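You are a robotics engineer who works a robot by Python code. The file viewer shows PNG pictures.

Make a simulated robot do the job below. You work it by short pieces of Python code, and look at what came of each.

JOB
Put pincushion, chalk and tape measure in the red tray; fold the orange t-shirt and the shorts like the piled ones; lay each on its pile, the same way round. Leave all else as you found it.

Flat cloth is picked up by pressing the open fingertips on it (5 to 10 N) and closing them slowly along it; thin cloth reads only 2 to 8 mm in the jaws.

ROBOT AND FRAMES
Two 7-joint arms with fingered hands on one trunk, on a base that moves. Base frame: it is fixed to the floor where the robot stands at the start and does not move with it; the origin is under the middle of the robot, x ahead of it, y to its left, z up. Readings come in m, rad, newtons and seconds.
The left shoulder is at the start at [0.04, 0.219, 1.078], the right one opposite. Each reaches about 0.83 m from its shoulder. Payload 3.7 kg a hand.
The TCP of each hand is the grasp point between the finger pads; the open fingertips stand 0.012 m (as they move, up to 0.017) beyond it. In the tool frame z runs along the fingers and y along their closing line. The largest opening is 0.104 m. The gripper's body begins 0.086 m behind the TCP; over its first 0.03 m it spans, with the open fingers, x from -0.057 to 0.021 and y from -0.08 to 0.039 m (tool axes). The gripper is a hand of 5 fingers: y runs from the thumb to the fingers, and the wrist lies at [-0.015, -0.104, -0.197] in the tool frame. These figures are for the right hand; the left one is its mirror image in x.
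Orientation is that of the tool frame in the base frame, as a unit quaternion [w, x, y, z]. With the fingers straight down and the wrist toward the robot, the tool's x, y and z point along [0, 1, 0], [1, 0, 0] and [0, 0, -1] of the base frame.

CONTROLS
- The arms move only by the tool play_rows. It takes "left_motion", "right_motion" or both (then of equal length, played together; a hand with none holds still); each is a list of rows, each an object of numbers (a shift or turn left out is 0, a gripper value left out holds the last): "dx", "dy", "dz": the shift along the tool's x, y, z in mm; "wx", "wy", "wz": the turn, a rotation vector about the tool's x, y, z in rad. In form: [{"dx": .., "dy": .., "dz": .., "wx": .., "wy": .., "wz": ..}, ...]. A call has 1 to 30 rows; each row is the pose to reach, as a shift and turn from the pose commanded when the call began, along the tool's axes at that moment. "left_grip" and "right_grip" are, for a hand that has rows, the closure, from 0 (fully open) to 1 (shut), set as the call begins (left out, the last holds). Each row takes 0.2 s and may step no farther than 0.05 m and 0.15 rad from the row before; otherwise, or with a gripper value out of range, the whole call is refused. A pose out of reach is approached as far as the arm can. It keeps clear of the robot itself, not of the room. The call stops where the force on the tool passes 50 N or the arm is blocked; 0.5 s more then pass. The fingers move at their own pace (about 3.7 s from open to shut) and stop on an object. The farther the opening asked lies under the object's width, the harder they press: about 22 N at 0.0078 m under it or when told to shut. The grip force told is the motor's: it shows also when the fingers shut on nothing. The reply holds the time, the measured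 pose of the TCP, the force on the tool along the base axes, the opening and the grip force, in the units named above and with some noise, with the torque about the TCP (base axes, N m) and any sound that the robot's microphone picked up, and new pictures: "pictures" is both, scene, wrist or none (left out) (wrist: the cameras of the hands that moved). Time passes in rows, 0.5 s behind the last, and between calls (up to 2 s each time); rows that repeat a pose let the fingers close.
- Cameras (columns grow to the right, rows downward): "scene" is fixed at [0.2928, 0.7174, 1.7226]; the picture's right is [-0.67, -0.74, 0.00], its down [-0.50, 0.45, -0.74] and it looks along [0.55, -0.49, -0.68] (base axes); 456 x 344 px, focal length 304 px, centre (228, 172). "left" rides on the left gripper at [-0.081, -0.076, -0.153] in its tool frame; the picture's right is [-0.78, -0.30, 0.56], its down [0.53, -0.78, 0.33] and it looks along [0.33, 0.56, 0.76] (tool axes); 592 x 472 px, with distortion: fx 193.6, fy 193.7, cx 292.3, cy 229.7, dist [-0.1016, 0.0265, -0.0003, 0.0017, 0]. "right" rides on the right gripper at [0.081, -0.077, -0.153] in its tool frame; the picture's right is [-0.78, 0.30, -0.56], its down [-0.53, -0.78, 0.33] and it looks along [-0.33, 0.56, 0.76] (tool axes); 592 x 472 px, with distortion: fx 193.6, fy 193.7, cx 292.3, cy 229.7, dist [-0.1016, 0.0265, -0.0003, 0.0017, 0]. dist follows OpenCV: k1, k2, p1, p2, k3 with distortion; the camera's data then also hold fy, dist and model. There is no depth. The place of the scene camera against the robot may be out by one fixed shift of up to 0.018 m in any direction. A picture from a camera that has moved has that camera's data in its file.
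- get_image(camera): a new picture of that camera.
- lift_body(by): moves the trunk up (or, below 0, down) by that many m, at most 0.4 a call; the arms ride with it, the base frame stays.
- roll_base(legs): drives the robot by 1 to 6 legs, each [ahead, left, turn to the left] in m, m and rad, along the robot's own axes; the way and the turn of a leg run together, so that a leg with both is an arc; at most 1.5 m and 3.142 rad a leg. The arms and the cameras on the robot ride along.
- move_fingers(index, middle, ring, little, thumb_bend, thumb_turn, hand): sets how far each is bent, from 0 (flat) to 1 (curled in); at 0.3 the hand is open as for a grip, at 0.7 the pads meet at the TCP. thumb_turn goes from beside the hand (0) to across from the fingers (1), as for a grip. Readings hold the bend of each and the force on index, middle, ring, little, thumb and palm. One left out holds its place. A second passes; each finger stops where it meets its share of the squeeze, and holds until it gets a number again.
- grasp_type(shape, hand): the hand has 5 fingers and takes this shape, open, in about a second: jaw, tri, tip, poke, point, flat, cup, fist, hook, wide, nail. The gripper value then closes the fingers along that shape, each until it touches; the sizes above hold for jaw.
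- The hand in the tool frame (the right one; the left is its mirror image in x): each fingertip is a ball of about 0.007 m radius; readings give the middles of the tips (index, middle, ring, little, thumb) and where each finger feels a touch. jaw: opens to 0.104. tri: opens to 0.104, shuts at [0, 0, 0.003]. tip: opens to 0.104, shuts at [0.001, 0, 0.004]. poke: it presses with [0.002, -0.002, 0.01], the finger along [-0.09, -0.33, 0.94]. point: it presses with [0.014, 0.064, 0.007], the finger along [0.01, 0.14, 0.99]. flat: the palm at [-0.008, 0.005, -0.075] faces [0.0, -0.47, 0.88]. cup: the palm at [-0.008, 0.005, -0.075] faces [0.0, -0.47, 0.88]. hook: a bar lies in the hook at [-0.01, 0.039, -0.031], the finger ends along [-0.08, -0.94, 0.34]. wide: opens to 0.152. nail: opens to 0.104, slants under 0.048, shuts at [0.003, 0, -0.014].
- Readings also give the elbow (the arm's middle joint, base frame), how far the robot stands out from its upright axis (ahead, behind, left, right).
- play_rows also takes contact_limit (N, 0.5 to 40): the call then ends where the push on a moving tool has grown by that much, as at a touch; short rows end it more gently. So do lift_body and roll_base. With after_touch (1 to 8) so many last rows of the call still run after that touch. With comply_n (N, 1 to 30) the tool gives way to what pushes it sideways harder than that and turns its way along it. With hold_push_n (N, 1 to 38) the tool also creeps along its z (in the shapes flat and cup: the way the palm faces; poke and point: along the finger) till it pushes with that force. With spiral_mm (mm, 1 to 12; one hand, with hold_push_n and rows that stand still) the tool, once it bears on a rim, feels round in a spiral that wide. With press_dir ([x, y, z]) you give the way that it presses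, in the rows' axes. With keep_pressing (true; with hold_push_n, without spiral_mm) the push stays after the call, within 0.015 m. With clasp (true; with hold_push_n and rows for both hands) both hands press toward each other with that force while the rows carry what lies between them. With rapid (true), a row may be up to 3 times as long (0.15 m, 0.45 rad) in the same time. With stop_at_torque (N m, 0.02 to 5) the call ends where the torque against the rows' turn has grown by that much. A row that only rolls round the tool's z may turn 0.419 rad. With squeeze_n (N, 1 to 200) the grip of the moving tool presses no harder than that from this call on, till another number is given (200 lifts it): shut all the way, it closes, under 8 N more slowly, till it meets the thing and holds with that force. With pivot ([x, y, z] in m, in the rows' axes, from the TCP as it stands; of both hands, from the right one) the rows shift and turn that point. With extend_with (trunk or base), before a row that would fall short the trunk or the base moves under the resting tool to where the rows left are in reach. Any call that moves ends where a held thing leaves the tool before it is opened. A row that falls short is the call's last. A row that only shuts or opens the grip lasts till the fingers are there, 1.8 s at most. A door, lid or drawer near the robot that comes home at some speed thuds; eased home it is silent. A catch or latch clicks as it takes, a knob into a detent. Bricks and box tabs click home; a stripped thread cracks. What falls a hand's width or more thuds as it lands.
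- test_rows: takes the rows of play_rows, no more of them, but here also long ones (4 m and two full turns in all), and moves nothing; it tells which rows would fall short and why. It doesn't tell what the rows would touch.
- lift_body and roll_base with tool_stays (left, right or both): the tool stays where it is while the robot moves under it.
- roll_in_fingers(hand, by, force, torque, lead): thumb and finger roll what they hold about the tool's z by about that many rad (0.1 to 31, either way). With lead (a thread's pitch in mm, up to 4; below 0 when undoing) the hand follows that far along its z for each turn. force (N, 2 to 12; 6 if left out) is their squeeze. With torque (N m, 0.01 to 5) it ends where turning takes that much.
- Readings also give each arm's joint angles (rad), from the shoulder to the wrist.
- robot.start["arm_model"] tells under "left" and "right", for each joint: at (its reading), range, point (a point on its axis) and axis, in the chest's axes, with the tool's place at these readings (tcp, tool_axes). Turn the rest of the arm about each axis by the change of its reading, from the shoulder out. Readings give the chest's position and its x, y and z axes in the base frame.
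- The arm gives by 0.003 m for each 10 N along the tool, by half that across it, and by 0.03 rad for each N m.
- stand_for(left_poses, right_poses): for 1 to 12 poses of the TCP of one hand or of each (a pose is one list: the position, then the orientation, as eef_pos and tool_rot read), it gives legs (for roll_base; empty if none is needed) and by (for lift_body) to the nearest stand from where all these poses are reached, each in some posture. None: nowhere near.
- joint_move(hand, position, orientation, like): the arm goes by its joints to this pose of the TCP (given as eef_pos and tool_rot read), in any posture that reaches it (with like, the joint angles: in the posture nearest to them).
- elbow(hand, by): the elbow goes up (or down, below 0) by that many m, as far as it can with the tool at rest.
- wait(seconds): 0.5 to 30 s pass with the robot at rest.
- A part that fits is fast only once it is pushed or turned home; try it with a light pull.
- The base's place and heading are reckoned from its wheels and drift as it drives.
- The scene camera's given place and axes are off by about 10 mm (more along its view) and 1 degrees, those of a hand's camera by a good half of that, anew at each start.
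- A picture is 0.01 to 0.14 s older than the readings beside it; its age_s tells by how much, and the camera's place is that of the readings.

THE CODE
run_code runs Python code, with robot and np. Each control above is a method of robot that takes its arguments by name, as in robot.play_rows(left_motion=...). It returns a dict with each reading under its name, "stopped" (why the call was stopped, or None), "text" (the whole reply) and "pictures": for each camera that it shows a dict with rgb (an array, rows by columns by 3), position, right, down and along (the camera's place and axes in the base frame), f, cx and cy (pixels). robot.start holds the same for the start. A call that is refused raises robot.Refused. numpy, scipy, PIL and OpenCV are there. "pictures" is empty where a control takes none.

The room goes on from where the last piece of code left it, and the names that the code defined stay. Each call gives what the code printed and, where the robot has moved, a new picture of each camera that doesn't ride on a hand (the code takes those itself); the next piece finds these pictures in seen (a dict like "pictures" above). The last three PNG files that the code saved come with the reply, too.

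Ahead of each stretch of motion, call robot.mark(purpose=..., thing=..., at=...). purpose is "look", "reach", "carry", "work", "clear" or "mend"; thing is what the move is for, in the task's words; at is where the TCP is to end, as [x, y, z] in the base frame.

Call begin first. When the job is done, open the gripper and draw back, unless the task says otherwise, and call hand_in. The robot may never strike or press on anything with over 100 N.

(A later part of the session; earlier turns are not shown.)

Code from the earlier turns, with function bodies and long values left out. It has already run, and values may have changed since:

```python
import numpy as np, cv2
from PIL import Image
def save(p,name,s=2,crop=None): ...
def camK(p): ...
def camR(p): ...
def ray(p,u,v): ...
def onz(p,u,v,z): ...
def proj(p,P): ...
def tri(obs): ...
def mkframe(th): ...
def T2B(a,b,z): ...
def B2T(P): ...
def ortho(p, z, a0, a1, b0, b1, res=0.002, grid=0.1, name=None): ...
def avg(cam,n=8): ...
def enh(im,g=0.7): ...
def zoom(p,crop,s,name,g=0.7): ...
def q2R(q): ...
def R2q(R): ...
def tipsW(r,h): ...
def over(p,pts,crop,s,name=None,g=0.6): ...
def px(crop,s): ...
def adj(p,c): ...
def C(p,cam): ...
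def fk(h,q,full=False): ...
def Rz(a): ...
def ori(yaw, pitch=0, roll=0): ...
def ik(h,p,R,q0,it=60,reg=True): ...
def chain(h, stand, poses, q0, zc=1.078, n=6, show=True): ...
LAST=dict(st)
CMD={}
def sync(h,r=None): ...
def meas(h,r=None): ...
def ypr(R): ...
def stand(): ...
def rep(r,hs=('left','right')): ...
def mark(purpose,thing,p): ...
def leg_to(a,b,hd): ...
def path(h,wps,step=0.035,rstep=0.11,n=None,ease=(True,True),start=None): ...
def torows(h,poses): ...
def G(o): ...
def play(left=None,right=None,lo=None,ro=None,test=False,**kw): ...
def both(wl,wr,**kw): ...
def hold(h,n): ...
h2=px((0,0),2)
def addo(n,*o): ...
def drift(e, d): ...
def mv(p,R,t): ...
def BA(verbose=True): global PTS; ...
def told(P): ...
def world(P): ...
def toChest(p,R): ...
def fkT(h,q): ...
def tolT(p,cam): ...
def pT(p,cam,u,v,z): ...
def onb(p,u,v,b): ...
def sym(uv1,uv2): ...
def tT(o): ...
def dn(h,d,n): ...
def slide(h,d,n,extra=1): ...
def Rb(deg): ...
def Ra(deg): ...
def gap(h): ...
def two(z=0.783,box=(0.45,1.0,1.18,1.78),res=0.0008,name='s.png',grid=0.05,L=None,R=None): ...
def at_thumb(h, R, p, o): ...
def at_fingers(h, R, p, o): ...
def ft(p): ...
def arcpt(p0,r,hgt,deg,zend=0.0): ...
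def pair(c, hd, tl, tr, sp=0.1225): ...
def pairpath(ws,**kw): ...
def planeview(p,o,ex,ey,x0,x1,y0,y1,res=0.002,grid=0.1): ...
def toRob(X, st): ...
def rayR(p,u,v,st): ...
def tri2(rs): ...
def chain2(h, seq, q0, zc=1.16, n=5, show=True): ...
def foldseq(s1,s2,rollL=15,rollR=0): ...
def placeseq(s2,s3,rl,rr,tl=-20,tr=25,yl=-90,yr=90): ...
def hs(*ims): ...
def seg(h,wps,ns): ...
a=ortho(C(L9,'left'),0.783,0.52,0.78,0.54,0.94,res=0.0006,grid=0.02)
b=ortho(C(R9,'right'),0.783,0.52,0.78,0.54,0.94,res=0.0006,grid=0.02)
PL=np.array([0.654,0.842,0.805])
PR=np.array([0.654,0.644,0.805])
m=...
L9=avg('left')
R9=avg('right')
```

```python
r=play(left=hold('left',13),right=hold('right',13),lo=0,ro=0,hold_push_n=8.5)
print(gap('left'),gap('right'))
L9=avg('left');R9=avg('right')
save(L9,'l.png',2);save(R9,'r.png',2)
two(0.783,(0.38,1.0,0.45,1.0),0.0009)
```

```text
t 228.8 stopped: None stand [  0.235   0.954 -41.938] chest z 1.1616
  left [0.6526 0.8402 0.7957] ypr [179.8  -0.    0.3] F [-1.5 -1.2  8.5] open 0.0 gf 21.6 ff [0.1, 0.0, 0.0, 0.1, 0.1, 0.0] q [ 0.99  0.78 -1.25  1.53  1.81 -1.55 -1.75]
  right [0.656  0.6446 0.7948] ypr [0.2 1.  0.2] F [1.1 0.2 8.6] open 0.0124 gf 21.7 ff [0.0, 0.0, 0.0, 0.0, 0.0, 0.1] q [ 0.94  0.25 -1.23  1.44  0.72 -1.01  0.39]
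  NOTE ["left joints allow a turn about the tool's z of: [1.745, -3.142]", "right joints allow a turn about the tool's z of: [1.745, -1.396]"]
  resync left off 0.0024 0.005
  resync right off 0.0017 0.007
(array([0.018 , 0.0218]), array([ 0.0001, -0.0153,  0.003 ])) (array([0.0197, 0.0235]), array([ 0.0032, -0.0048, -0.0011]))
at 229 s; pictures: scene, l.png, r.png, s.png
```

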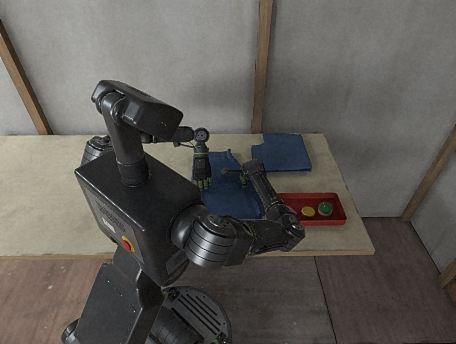

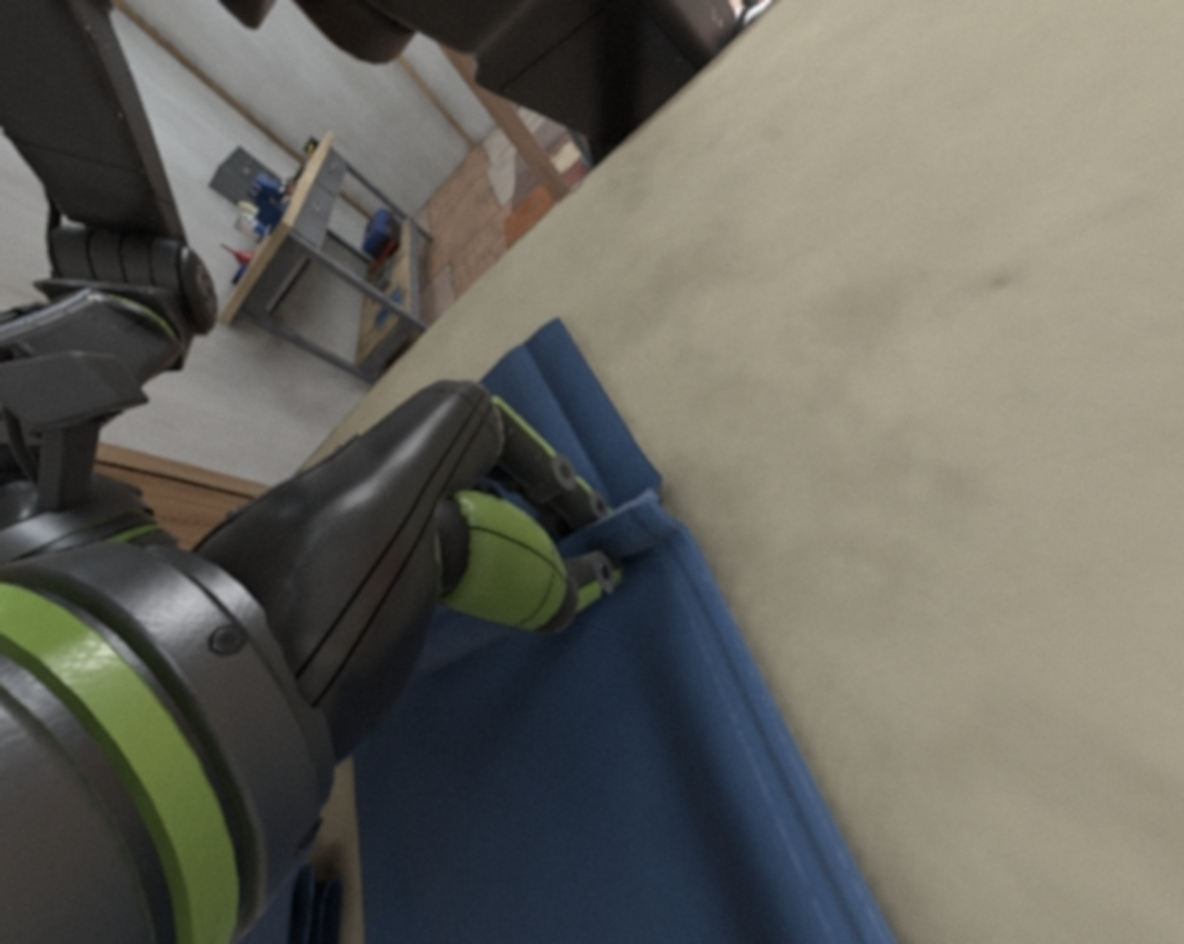

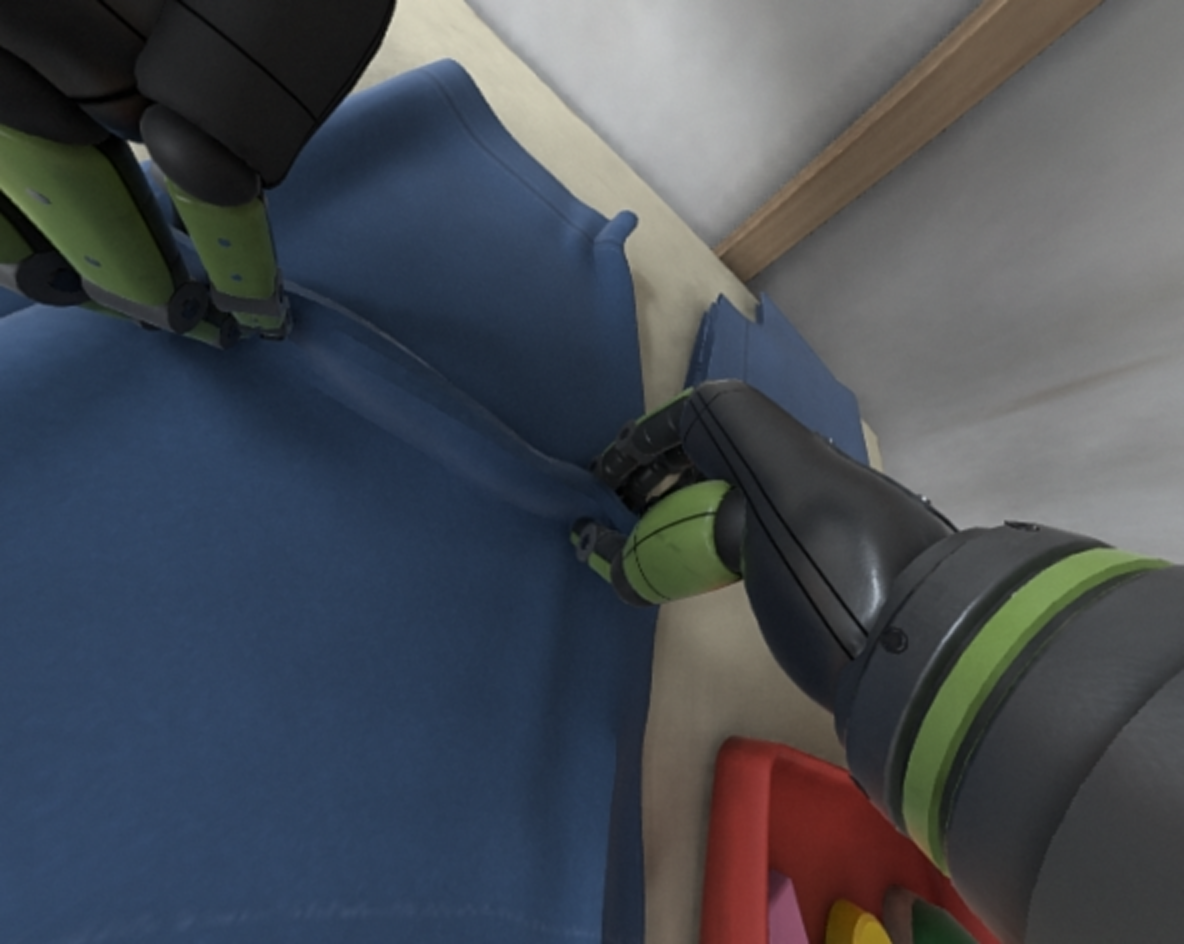

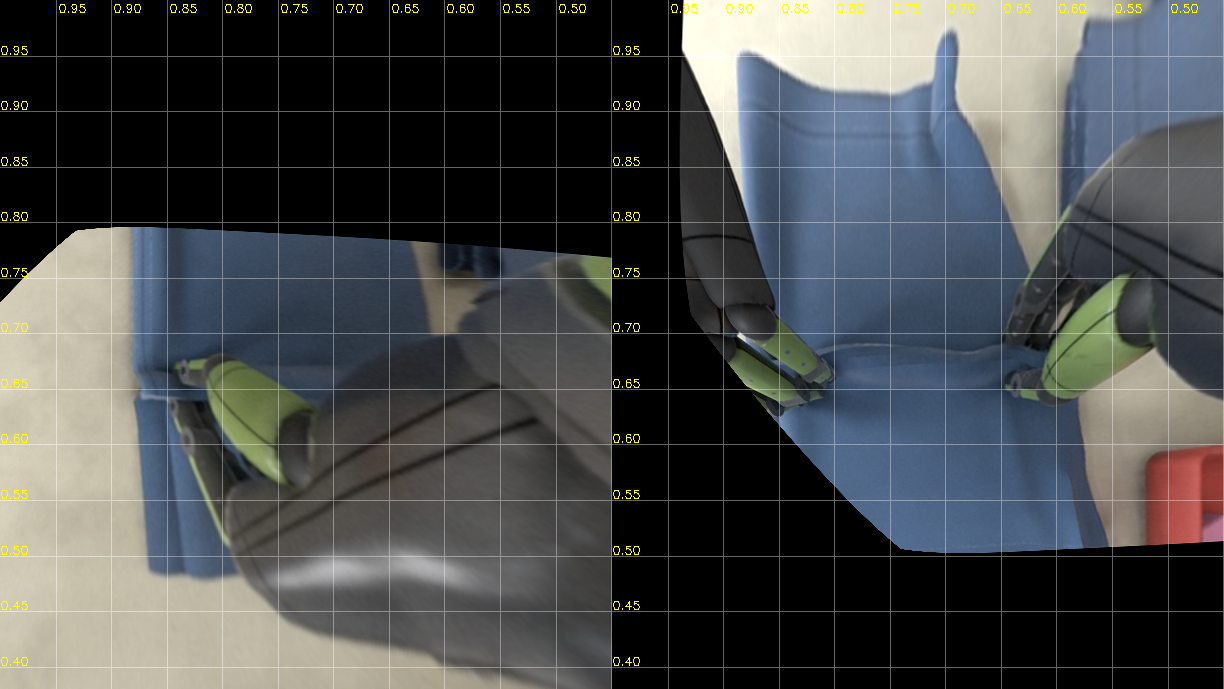

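```python
for h in CMD: CMD[h]=(CMD[h][0]-[0,0,0.003],CMD[h][1])
m=both([((0.653,0.840,0.905),ori(-180))],[((0.655,0.645,0.905),ori(0))],step=0.016)
mark('work','shorts',(0.653,0.84,1.11))
r=play(**m)
print(gap('left'),gap('right'))
L9=avg('left');R9=avg('right');SC3=avg('scene',8)
save(L9,'l.png',2);save(R9,'r.png',2);zoom(SC3,(170,110,300,240),7,'zs.png',0.5)
```

```text
t 231.1 stopped: None stand [  0.235   0.954 -41.938] chest z 1.1613
  left [0.6547 0.841  0.9039] ypr [ 1.799e+02 -0.000e+00 -1.000e-01] F [ 0.2 -0.2 -1.3] open 0.0 gf 22.4 ff [0.1, 0.0, 0.0, 0.0, 0.0, 0.1] q [ 1.14  0.83 -1.15  1.66  1.94 -1.72 -1.57]
  right [0.6554 0.6451 0.9024] ypr [-0.2 -0.8 -0.3] F [ 0.2  0.6 -0.4] open 0.008 gf 22.5 ff [0.1, 0.0, 0.0, 0.1, 0.0, 0.1] q [ 1.11  0.25 -1.14  1.57  0.84 -1.28  0.43]
  NOTE ["left joints allow a turn about the tool's z of: [1.92, -3.84]", "right joints allow a turn about the tool's z of: [2.094, -1.571]"]
(array([0.018 , 0.0213]), array([ 0.0001, -0.0153,  0.003 ])) (array([0.0212, 0.0221]), array([ 0.0031, -0.0051,  0.0006]))
at 232 s; pictures: scene, l.png, r.png, zs.png
```

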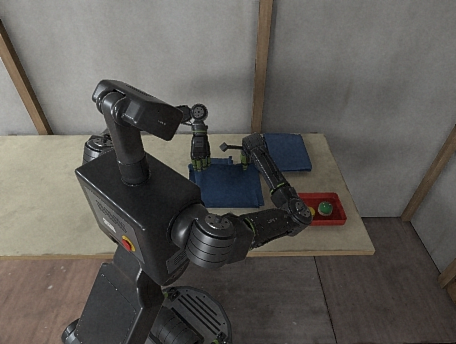

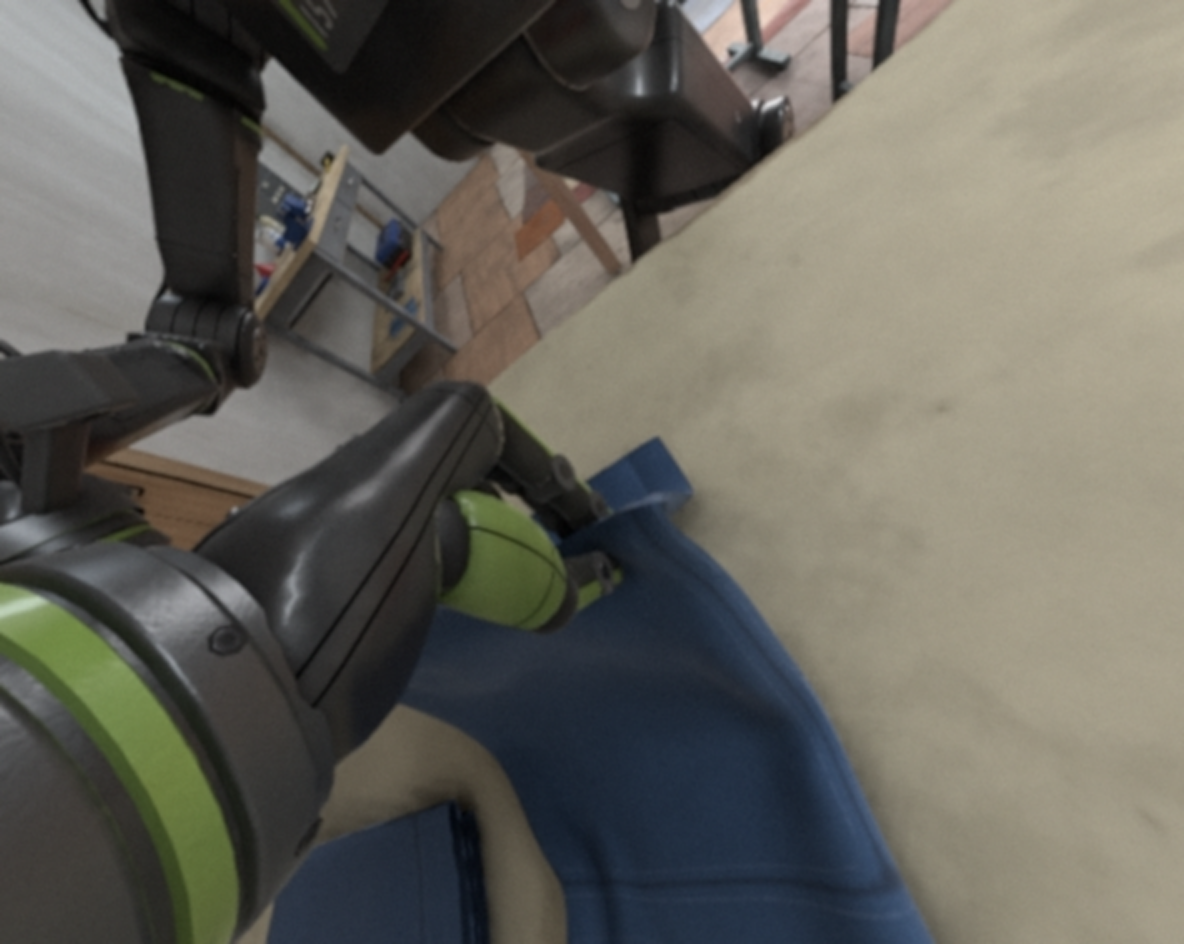

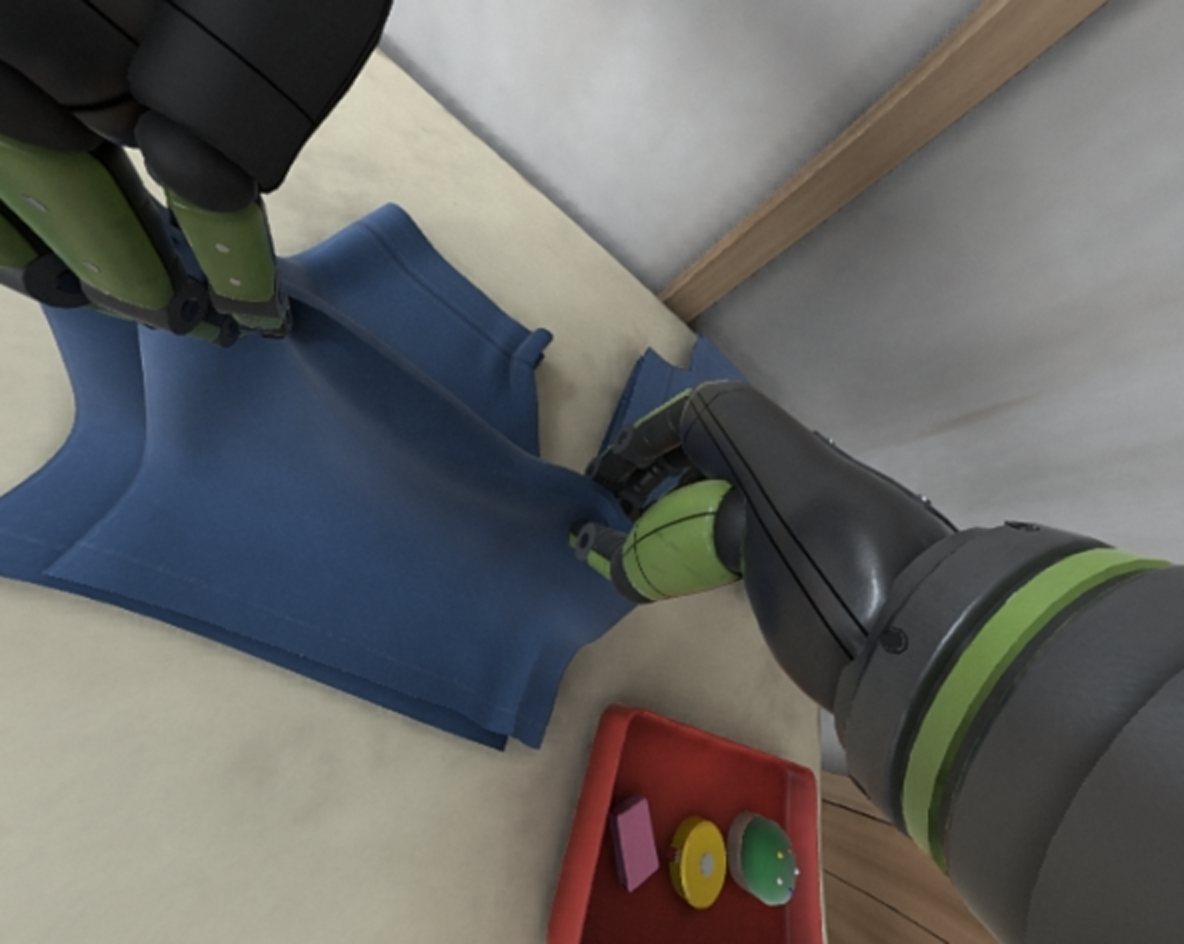

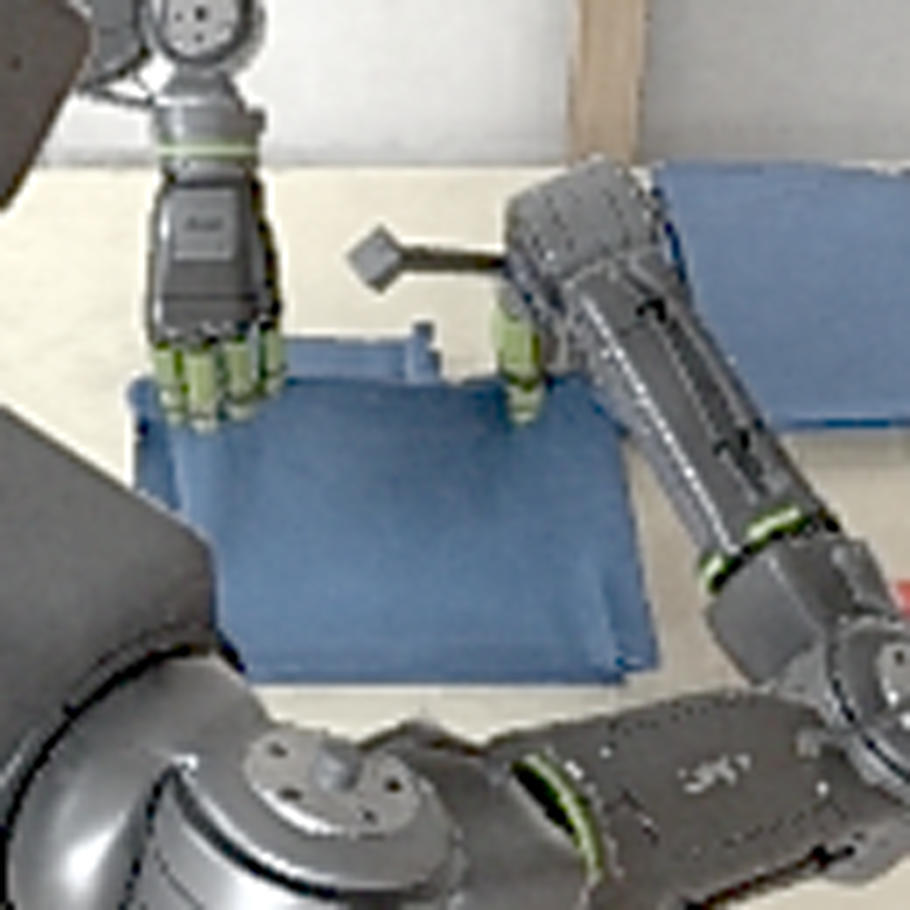

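```python
SP=0.195
def pr2(c,hd,tl=0,tr=0,rl=0,rr=0):
    v=np.array([-np.sin(np.radians(hd)),np.cos(np.radians(hd)),0])*SP/2;c=np.array(c,float)
    return (c+v,ori(hd-180,tl,rl)),(c-v,ori(hd,tr,rr))
def pp2(ws,**kw): return both([pr2(*w)[0] for w in ws],[pr2(*w)[1] for w in ws],**kw)
ws=[((0.654,0.7425,1.00),0),((0.654,0.74,1.06),3),((0.66,0.715,1.10),22)]
m=pp2(ws,step=0.02,rstep=0.07);print(len(m['left']),[round(float(np.linalg.norm(a[0]-b[0])),4) for a,b in zip(m['left'],m['right'])])
t=play(**m,test=True)
s2=stand();s3=(0.32,0.47,10)
lay=[((0.89,0.60,1.07),89,0,5,10,-20),((0.89,0.56,0.99),89,-8,12,10,-20),((0.89,0.44,0.89),89,-18,20,10,-20),((0.89,0.345,0.825),89,-22,25,10,-20)]
for i,h in enumerate(('left','right')):
    _=chain2(h,[(s2,*m[h][-1])]+[(s3,*pr2(*w)[i]) for w in lay],LAST[h+'_joint angles'])
```

```text
15 [0.195, 0.195, 0.195, 0.195, 0.195, 0.195, 0.195, 0.195, 0.195, 0.1942, 0.1933, 0.1929, 0.1934, 0.1944, 0.195]
TEST every row is in reach
left fingertips at the last pose, as now bent (base frame): [[1.004, 0.188, 1.094], [0.997, 0.172, 1.093], [0.992, 0.155, 1.097], [0.987, 0.142, 1.11], [1.018, 0.175, 1.095]]
right fingertips at the last pose, as now bent (base frame): [[0.953, -0.002, 1.092], [0.944, -0.018, 1.093], [0.934, -0.032, 1.097], [0.93, -0.045, 1.109], [0.933, 0.001, 1.096]]
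l [0.623 0.805 1.1  ] rel [ 0.39  0.15 -0.06] err 0.000 sw 0.431 q [ 1.5   0.77 -1.01  1.71  2.16 -1.73 -0.9 ] marg 0.28 elb [0.73 1.09 1.15]
l [0.793 0.602 1.07 ] rel [ 0.49  0.05 -0.09] err 0.000 sw 0.467 q [ 1.49  0.53 -1.1   1.53  1.82 -1.42 -0.8 ] marg 0.58 elb [0.57 0.88 1.15]
l [0.793 0.562 0.99 ] rel [ 0.48  0.01 -0.17] err 0.000 sw 0.459 q [ 1.43  0.42 -1.25  1.57  1.63 -1.34 -0.71] marg 0.67 elb [0.59 0.86 1.12]
l [0.793 0.442 0.89 ] rel [ 0.46 -0.11 -0.27] err 0.000 sw 0.503 q [ 1.37  0.03 -1.47  1.34  1.38 -1.26 -0.55] marg 0.43 elb [0.63 0.74 1.1 ]
l [0.793 0.347 0.825] rel [ 0.44 -0.2  -0.34] err 0.000 sw 0.568 q [ 1.29 -0.35 -1.57  0.89  1.31 -1.18 -0.6 ] marg 0.06 elb [0.62 0.62 1.08]
r [0.697 0.625 1.1  ] rel [ 0.56  0.06 -0.06] err 0.000 sw 0.542 q [ 1.52  0.08 -0.94  1.09  1.33 -1.46 -0.19] marg 0.48 elb [0.35 0.55 1.16]
r [0.987 0.598 1.07 ] rel [ 0.68  0.01 -0.09] err 0.000 sw 0.585 q [ 1.51  0.06 -0.9   0.72  1.35 -1.22 -0.95] marg 0.46 elb [0.71 0.31 1.15]
r [0.987 0.558 0.99 ] rel [ 0.67 -0.03 -0.17] err 0.000 sw 0.558 q [ 1.26  0.25 -0.85  0.98  1.39 -1.08 -1.  ] marg 0.65 elb [0.7  0.25 1.08]
r [0.987 0.438 0.89 ] rel [ 0.65 -0.15 -0.27] err 0.000 sw 0.550 q [ 0.95  0.48 -0.67  1.04  1.63 -1.03 -1.38] marg 0.88 elb [0.66 0.17 1.01]
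r [0.987 0.343 0.825] rel [ 0.64 -0.24 -0.34] err 0.000 sw 0.580 q [ 0.85  0.53 -0.52  0.77  1.84 -1.15 -1.79] marg 0.74 elb [0.64 0.15 0.99]
at 232 s; pictures: scene
```

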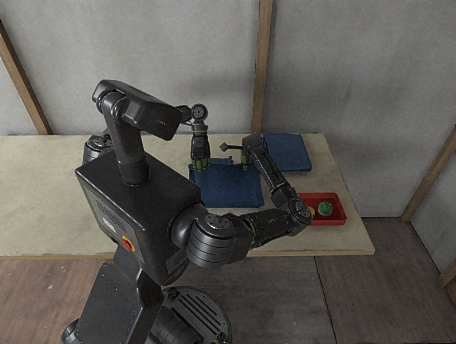

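```python
r=play(**m)
print(gap('left'),gap('right'))
_=avg('left',4)
L9=avg('left');R9=avg('right');SC3=avg('scene',8)
save(L9,'l.png',2);save(R9,'r.png',2);zoom(SC3,(170,80,300,240),6,'zs.png',0.5)
```

```text
t 235.0 stopped: None stand [  0.235   0.954 -41.938] chest z 1.1606
  left [0.6248 0.806  1.098 ] ypr [-158.    -0.4   -0.3] F [ 0.1 -0.1 -1.6] open 0.0 gf 22.3 ff [0.0, 0.0, 0.0, 0.1, 0.0, 0.0] q [ 1.56  0.8  -1.11  1.71  2.2  -1.68 -0.94]
  right [0.6995 0.6253 1.0965] ypr [22.1 -1.   0.2] F [ 0.2  0.4 -0.8] open 0.0048 gf 21.9 ff [0.0, 0.0, 0.0, 0.1, 0.0, 0.1] q [ 1.52  0.05 -0.91  1.06  1.3  -1.48 -0.2 ]
  NOTE ["left joints allow a turn about the tool's z of: [1.92, -4.363]", "right joints allow a turn about the tool's z of: [2.094, -0.524]"]
(array([0.0198, 0.0224]), array([ 0.0013, -0.0167,  0.0023])) (array([0.021 , 0.0227]), array([ 0.0051, -0.0063,  0.0011]))
at 238 s; pictures: scene, l.png, r.png, zs.png
```

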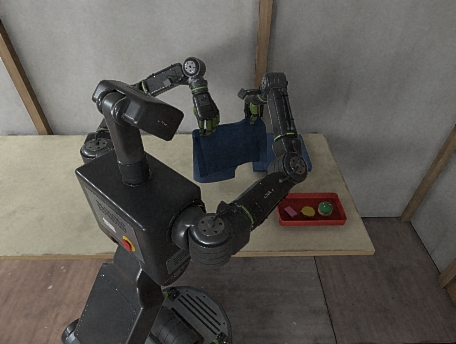

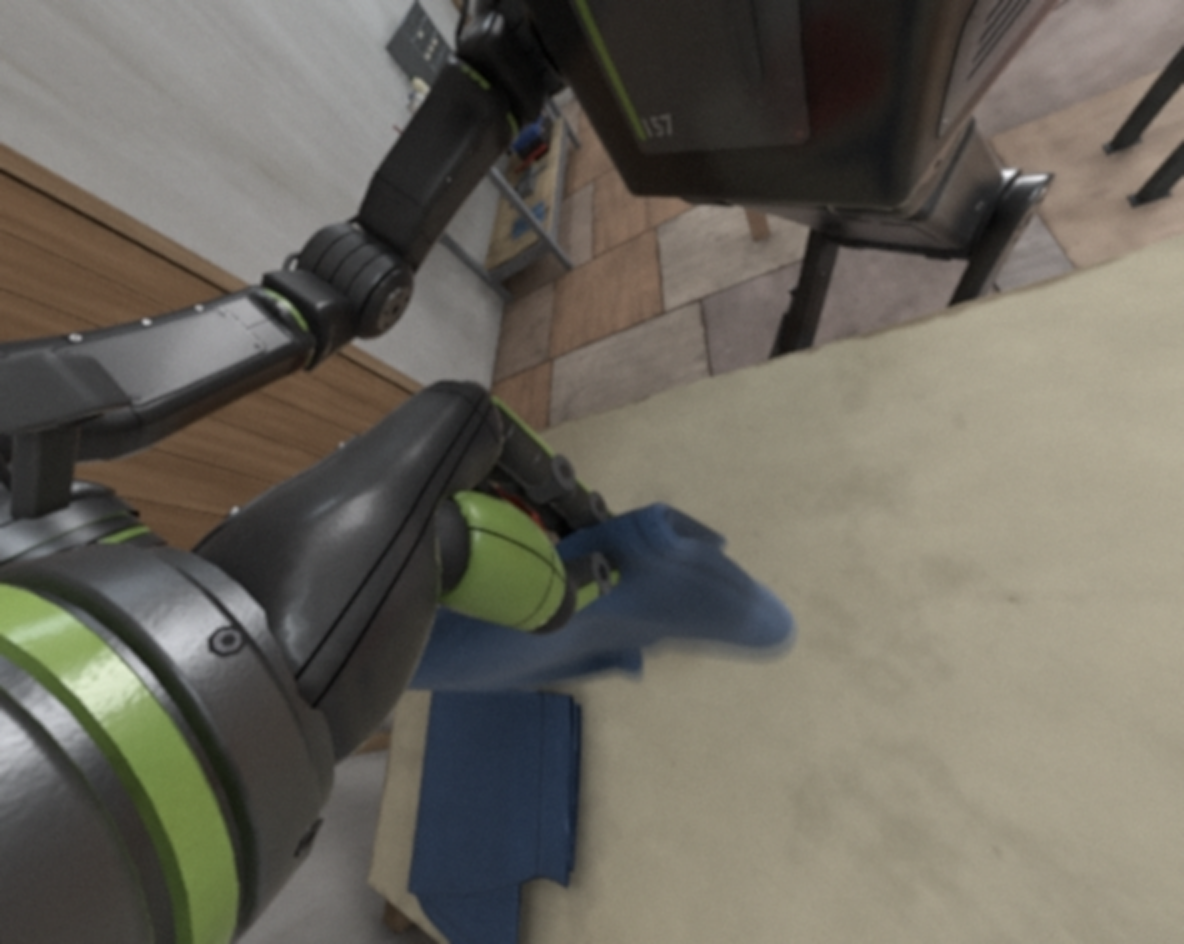

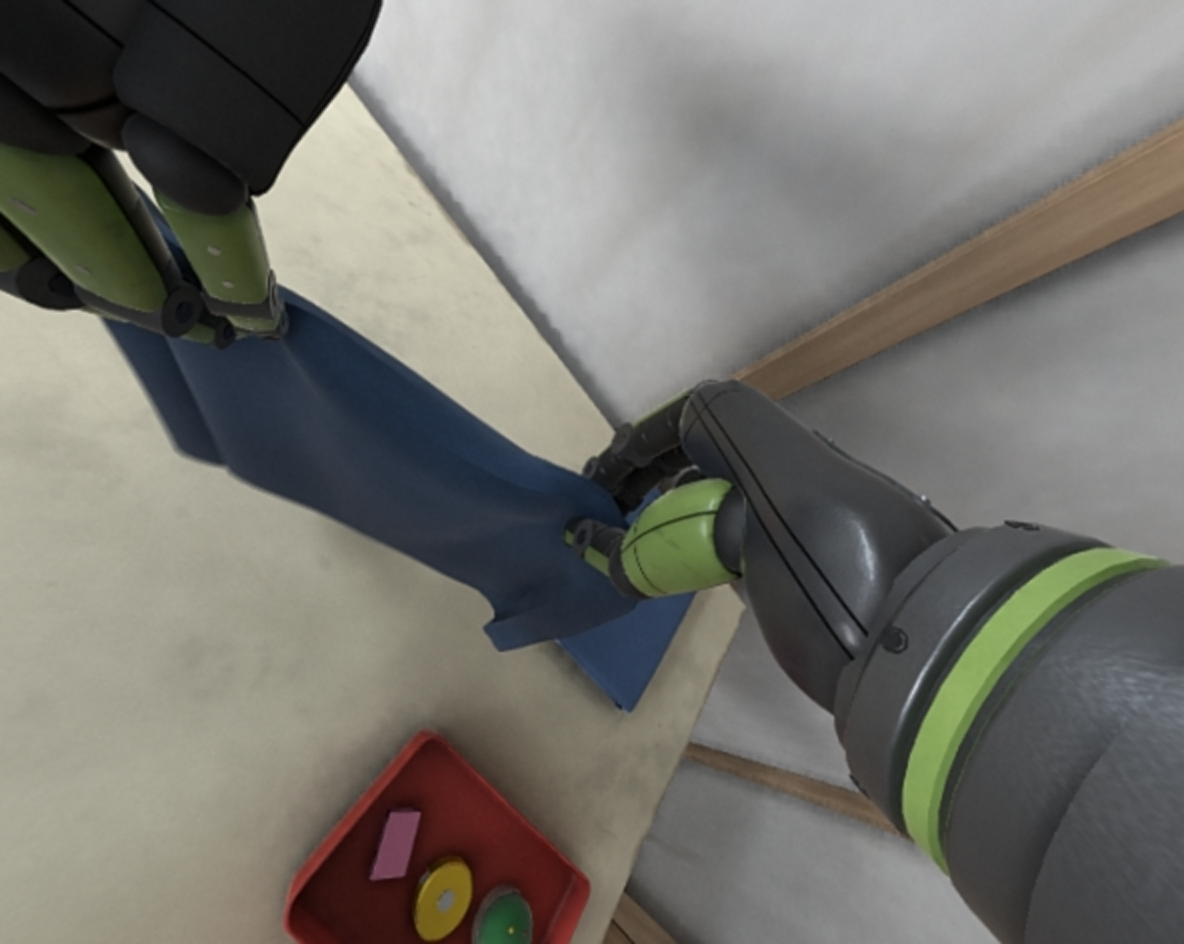

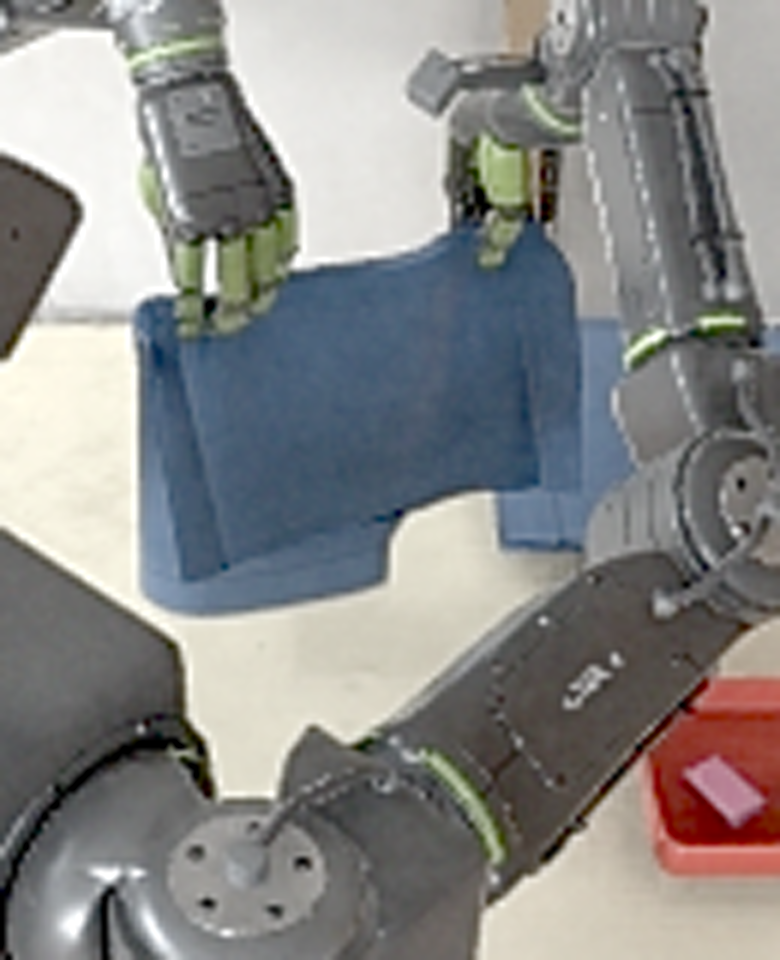

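```python
mark('carry','shorts',(0.793,0.345,0.825))
lg=leg_to(0.322,0.455,10);print(lg)
rep(robot.roll_base(legs=[lg]));sync('left');sync('right')
print(gap('left'),gap('right'))
L9=avg('left');R9=avg('right')
save(L9,'l.png',2);save(R9,'r.png',2)
two(0.800,(0.55,1.12,0.20,0.75),0.0009)
```

```text
[0.22830770597265135, -0.4715783509809126, 0.9064946393618146]
t 241.3 stopped: None stand [0.315 0.458 8.425] chest z 1.1608
  left [0.6803 0.6636 1.0979] ypr [-107.8   -0.2   -0.3] F [ 0.3 -0.2 -1.6] open 0.0 gf 21.9 ff [0.1, 0.1, 0.0, 0.1, 0.1, 0.0] q [ 1.56  0.8  -1.11  1.71  2.2  -1.68 -0.94]
  right [0.8671 0.6049 1.0964] ypr [72.1 -1.   0.2] F [-0.1  0.2 -0.9] open 0.0028 gf 22.2 ff [0.1, 0.0, 0.1, 0.0, 0.1, 0.0] q [ 1.52  0.05 -0.91  1.06  1.3  -1.48 -0.2 ]
(array([0.0213, 0.0214]), array([ 0.0046, -0.0167,  0.0033])) (array([0.019 , 0.0219]), array([ 0.0069, -0.0042,  0.0009]))
at 243 s; pictures: scene, l.png, r.png, s.png
```

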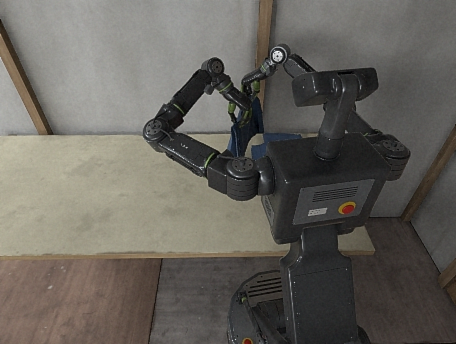

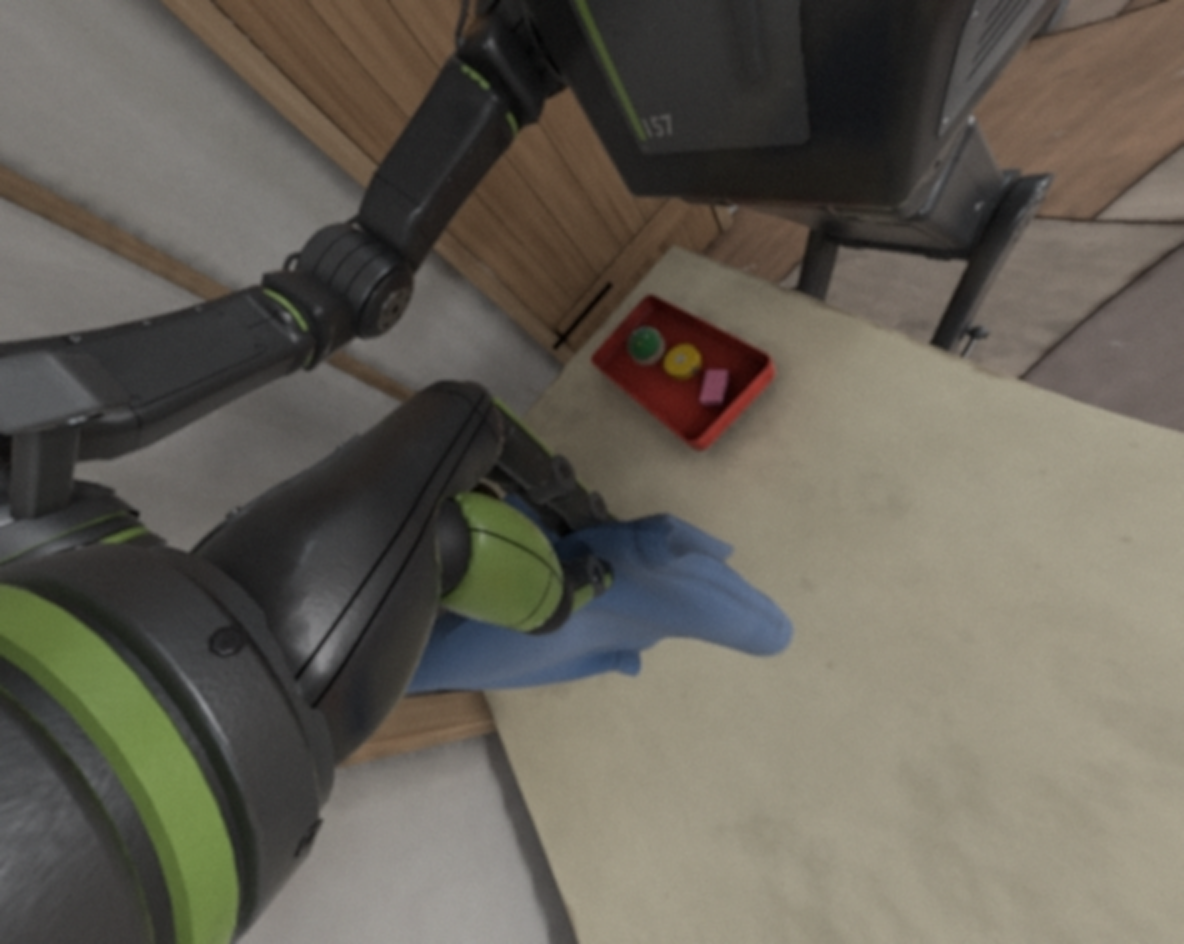

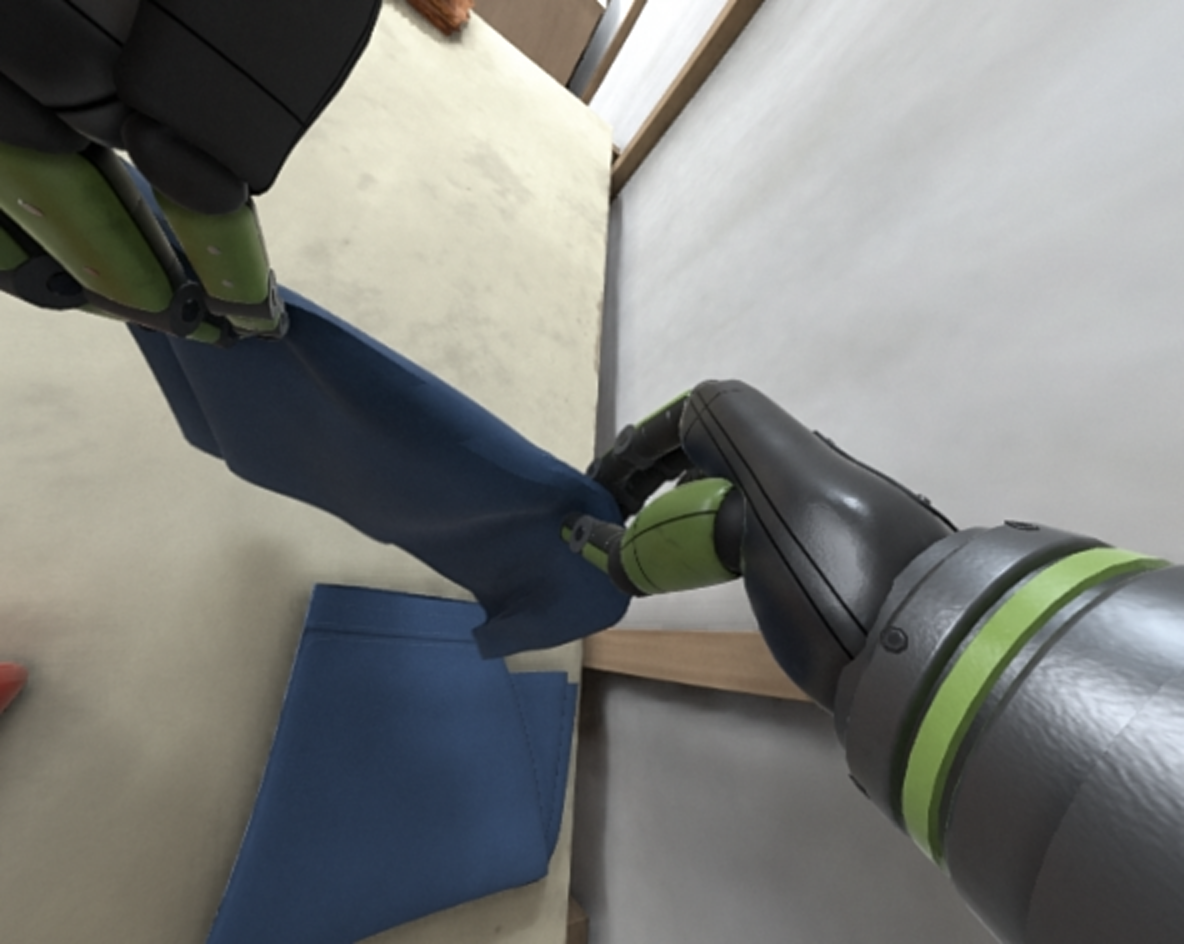

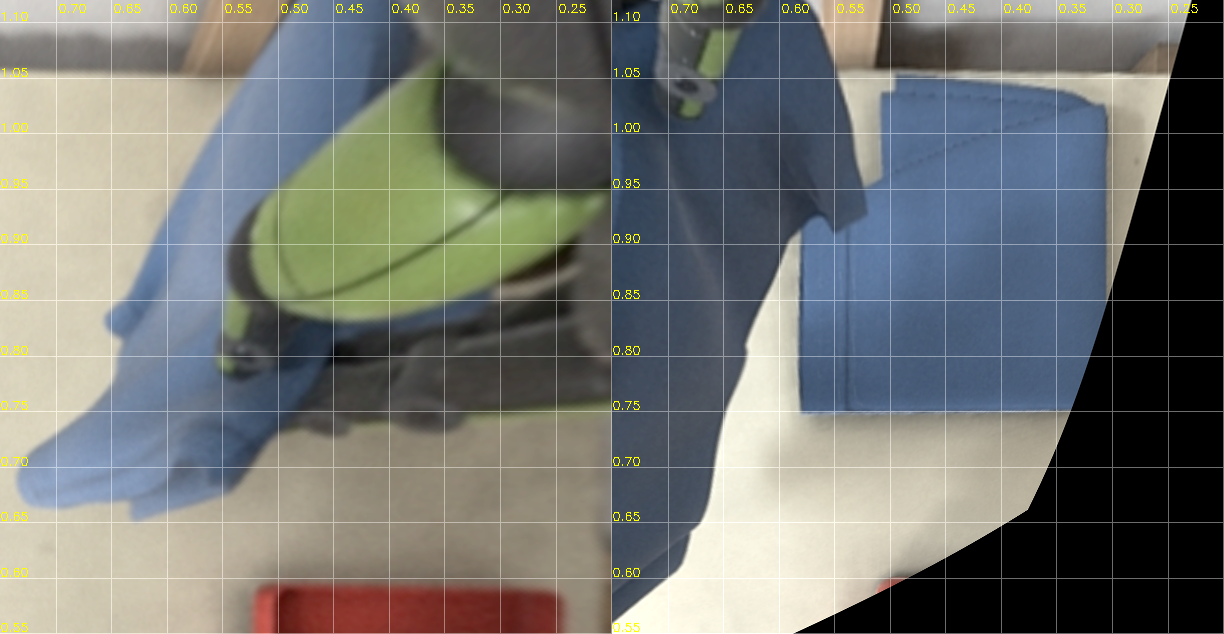

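```python
SP=0.198
ws=[((0.83,0.625,1.088),82,0,2,4,-11),((0.889,0.612,1.075),90,0,5,7,-23)]
m=pp2(ws,step=0.016,rstep=0.06);print(len(m['left']),[round(float(np.linalg.norm(a[0]-b[0])),4) for a,b in zip(m['left'],m['right'])])
t=play(**m,test=True)
s3=stand()
lay=[((0.889,0.59,1.01),90,-5,9,7,-23),((0.889,0.53,0.955),90,-10,14,8,-23),((0.889,0.43,0.885),90,-16,20,9,-23),((0.889,0.335,0.828),90,-20,22,10,-23)]
for i,h in enumerate(('left','right')):
    _=chain2(h,[(s3,*m[h][-1])]+[(s3,*pr2(*w)[i]) for w in lay],LAST[h+'_joint angles'])
for z in (0.774,): print([pT(R9,'right',*h2(*q),z).round(3) for q in [(584,632),(584,668),(600,380),(570,900)]])
```

```text
11 [0.1952, 0.1941, 0.1931, 0.1926, 0.1927, 0.1933, 0.1941, 0.1951, 0.1963, 0.1975, 0.198]
TEST every row is in reach
left fingertips at the last pose, as now bent (base frame): [[0.99, -0.07, 1.07], [1.001, -0.083, 1.071], [1.016, -0.093, 1.077], [1.025, -0.102, 1.092], [1.011, -0.065, 1.073]]
right fingertips at the last pose, as now bent (base frame): [[1.15, -0.193, 1.07], [1.157, -0.209, 1.077], [1.162, -0.222, 1.086], [1.169, -0.228, 1.103], [1.136, -0.205, 1.072]]
l [0.79  0.612 1.075] rel [ 0.49  0.08 -0.08] err 0.000 sw 0.474 q [ 1.56  0.61 -1.19  1.5   1.93 -1.42 -0.83] marg 0.59 elb [0.57 0.88 1.16]
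l [0.79 0.59 1.01] rel [ 0.49  0.06 -0.15] err 0.000 sw 0.463 q [ 1.5   0.56 -1.28  1.56  1.8  -1.34 -0.78] marg 0.67 elb [0.57 0.87 1.14]
l [0.79  0.53  0.955] rel [ 0.48  0.   -0.2 ] err 0.000 sw 0.463 q [ 1.46  0.4  -1.39  1.55  1.63 -1.25 -0.66] marg 0.76 elb [0.6  0.83 1.13]
l [0.79  0.43  0.885] rel [ 0.47 -0.1  -0.27] err 0.000 sw 0.500 q [ 1.41  0.08 -1.53  1.36  1.45 -1.17 -0.52] marg 0.48 elb [0.63 0.73 1.11]
l [0.79  0.335 0.828] rel [ 0.45 -0.19 -0.33] err 0.000 sw 0.559 q [ 1.33 -0.28 -1.62  0.96  1.38 -1.12 -0.54] marg 0.12 elb [0.62 0.62 1.09]
r [0.988 0.612 1.075] rel [ 0.69  0.05 -0.08] err 0.000 sw 0.599 q [ 1.56 -0.08 -0.87  0.53  1.32 -1.16 -1.06] marg 0.32 elb [0.69 0.33 1.17]
r [0.988 0.59  1.01 ] rel [ 0.68  0.03 -0.15] err 0.000 sw 0.579 q [ 1.36  0.06 -0.87  0.79  1.32 -1.07 -1.03] marg 0.46 elb [0.7  0.29 1.11]
r [0.988 0.53  0.955] rel [ 0.68 -0.03 -0.2 ] err 0.000 sw 0.558 q [ 1.16  0.24 -0.8   0.97  1.39 -1.01 -1.13] marg 0.64 elb [0.68 0.23 1.05]
r [0.988 0.43  0.885] rel [ 0.66 -0.13 -0.27] err 0.000 sw 0.556 q [ 0.95  0.41 -0.65  0.99  1.6  -1.01 -1.45] marg 0.82 elb [0.65 0.17 1.  ]
r [0.988 0.335 0.828] rel [ 0.65 -0.22 -0.33] err 0.000 sw 0.579 q [ 0.87  0.49 -0.53  0.78  1.77 -1.12 -1.79] marg 0.75 elb [0.63 0.14 0.99]
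[array([1.075, 0.556, 0.774]), array([1.078, 0.51 , 0.774]), array([1.084, 0.973, 0.774]), array([1.073, 0.264, 0.774])]
at 243 s; pictures: scene
```

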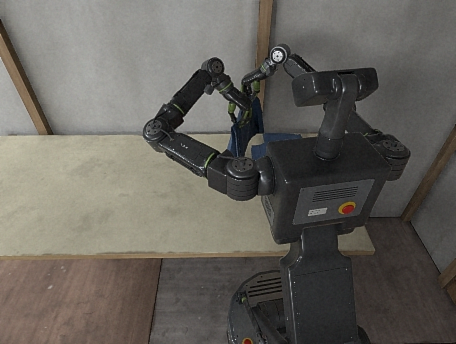

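```python
ws=[((0.83,0.622,1.086),82,0,2,4,-11),((0.888,0.607,1.070),90,0,5,7,-23)]
m=pp2(ws,step=0.016,rstep=0.06)
r=play(**m)
print(gap('left'),gap('right'))
_=avg('left',4)
L9=avg('left');R9=avg('right');SC3=avg('scene',8)
save(L9,'l.png',2);save(R9,'r.png',2);zoom(SC3,(200,60,320,180),8,'zs.png',0.5)
```

```text
t 245.5 stopped: None stand [0.315 0.458 8.425] chest z 1.1651
  left [0.7885 0.6071 1.0694] ypr [-90.1   0.1   6.8] F [ 1.2 -0.4 -2.5] open 0.0 gf 21.9 ff [0.0, 0.1, 0.1, 0.0, 0.0, 0.1] q [ 1.54  0.61 -1.18  1.53  1.91 -1.4  -0.81]
  right [0.9867 0.6072 1.0706] ypr [ 90.1   4.8 -23. ] F [-2.1  0.7  0. ] open 0.0028 gf 21.8 ff [0.0, 0.0, 0.0, 0.0, 0.0, 0.1] q [ 1.54 -0.03 -0.96  0.63  1.38 -1.14 -1.01]
  NOTE ["left joints allow a turn about the tool's z of: [2.094, -4.014]", "right joints allow a turn about the tool's z of: [1.222, -0.175]"]
(array([0.0209, 0.0204]), array([ 0.0057, -0.0159,  0.0028])) (array([0.0191, 0.0228]), array([ 0.0077, -0.0045,  0.0003]))
at 248 s; pictures: scene, l.png, r.png, zs.png
```

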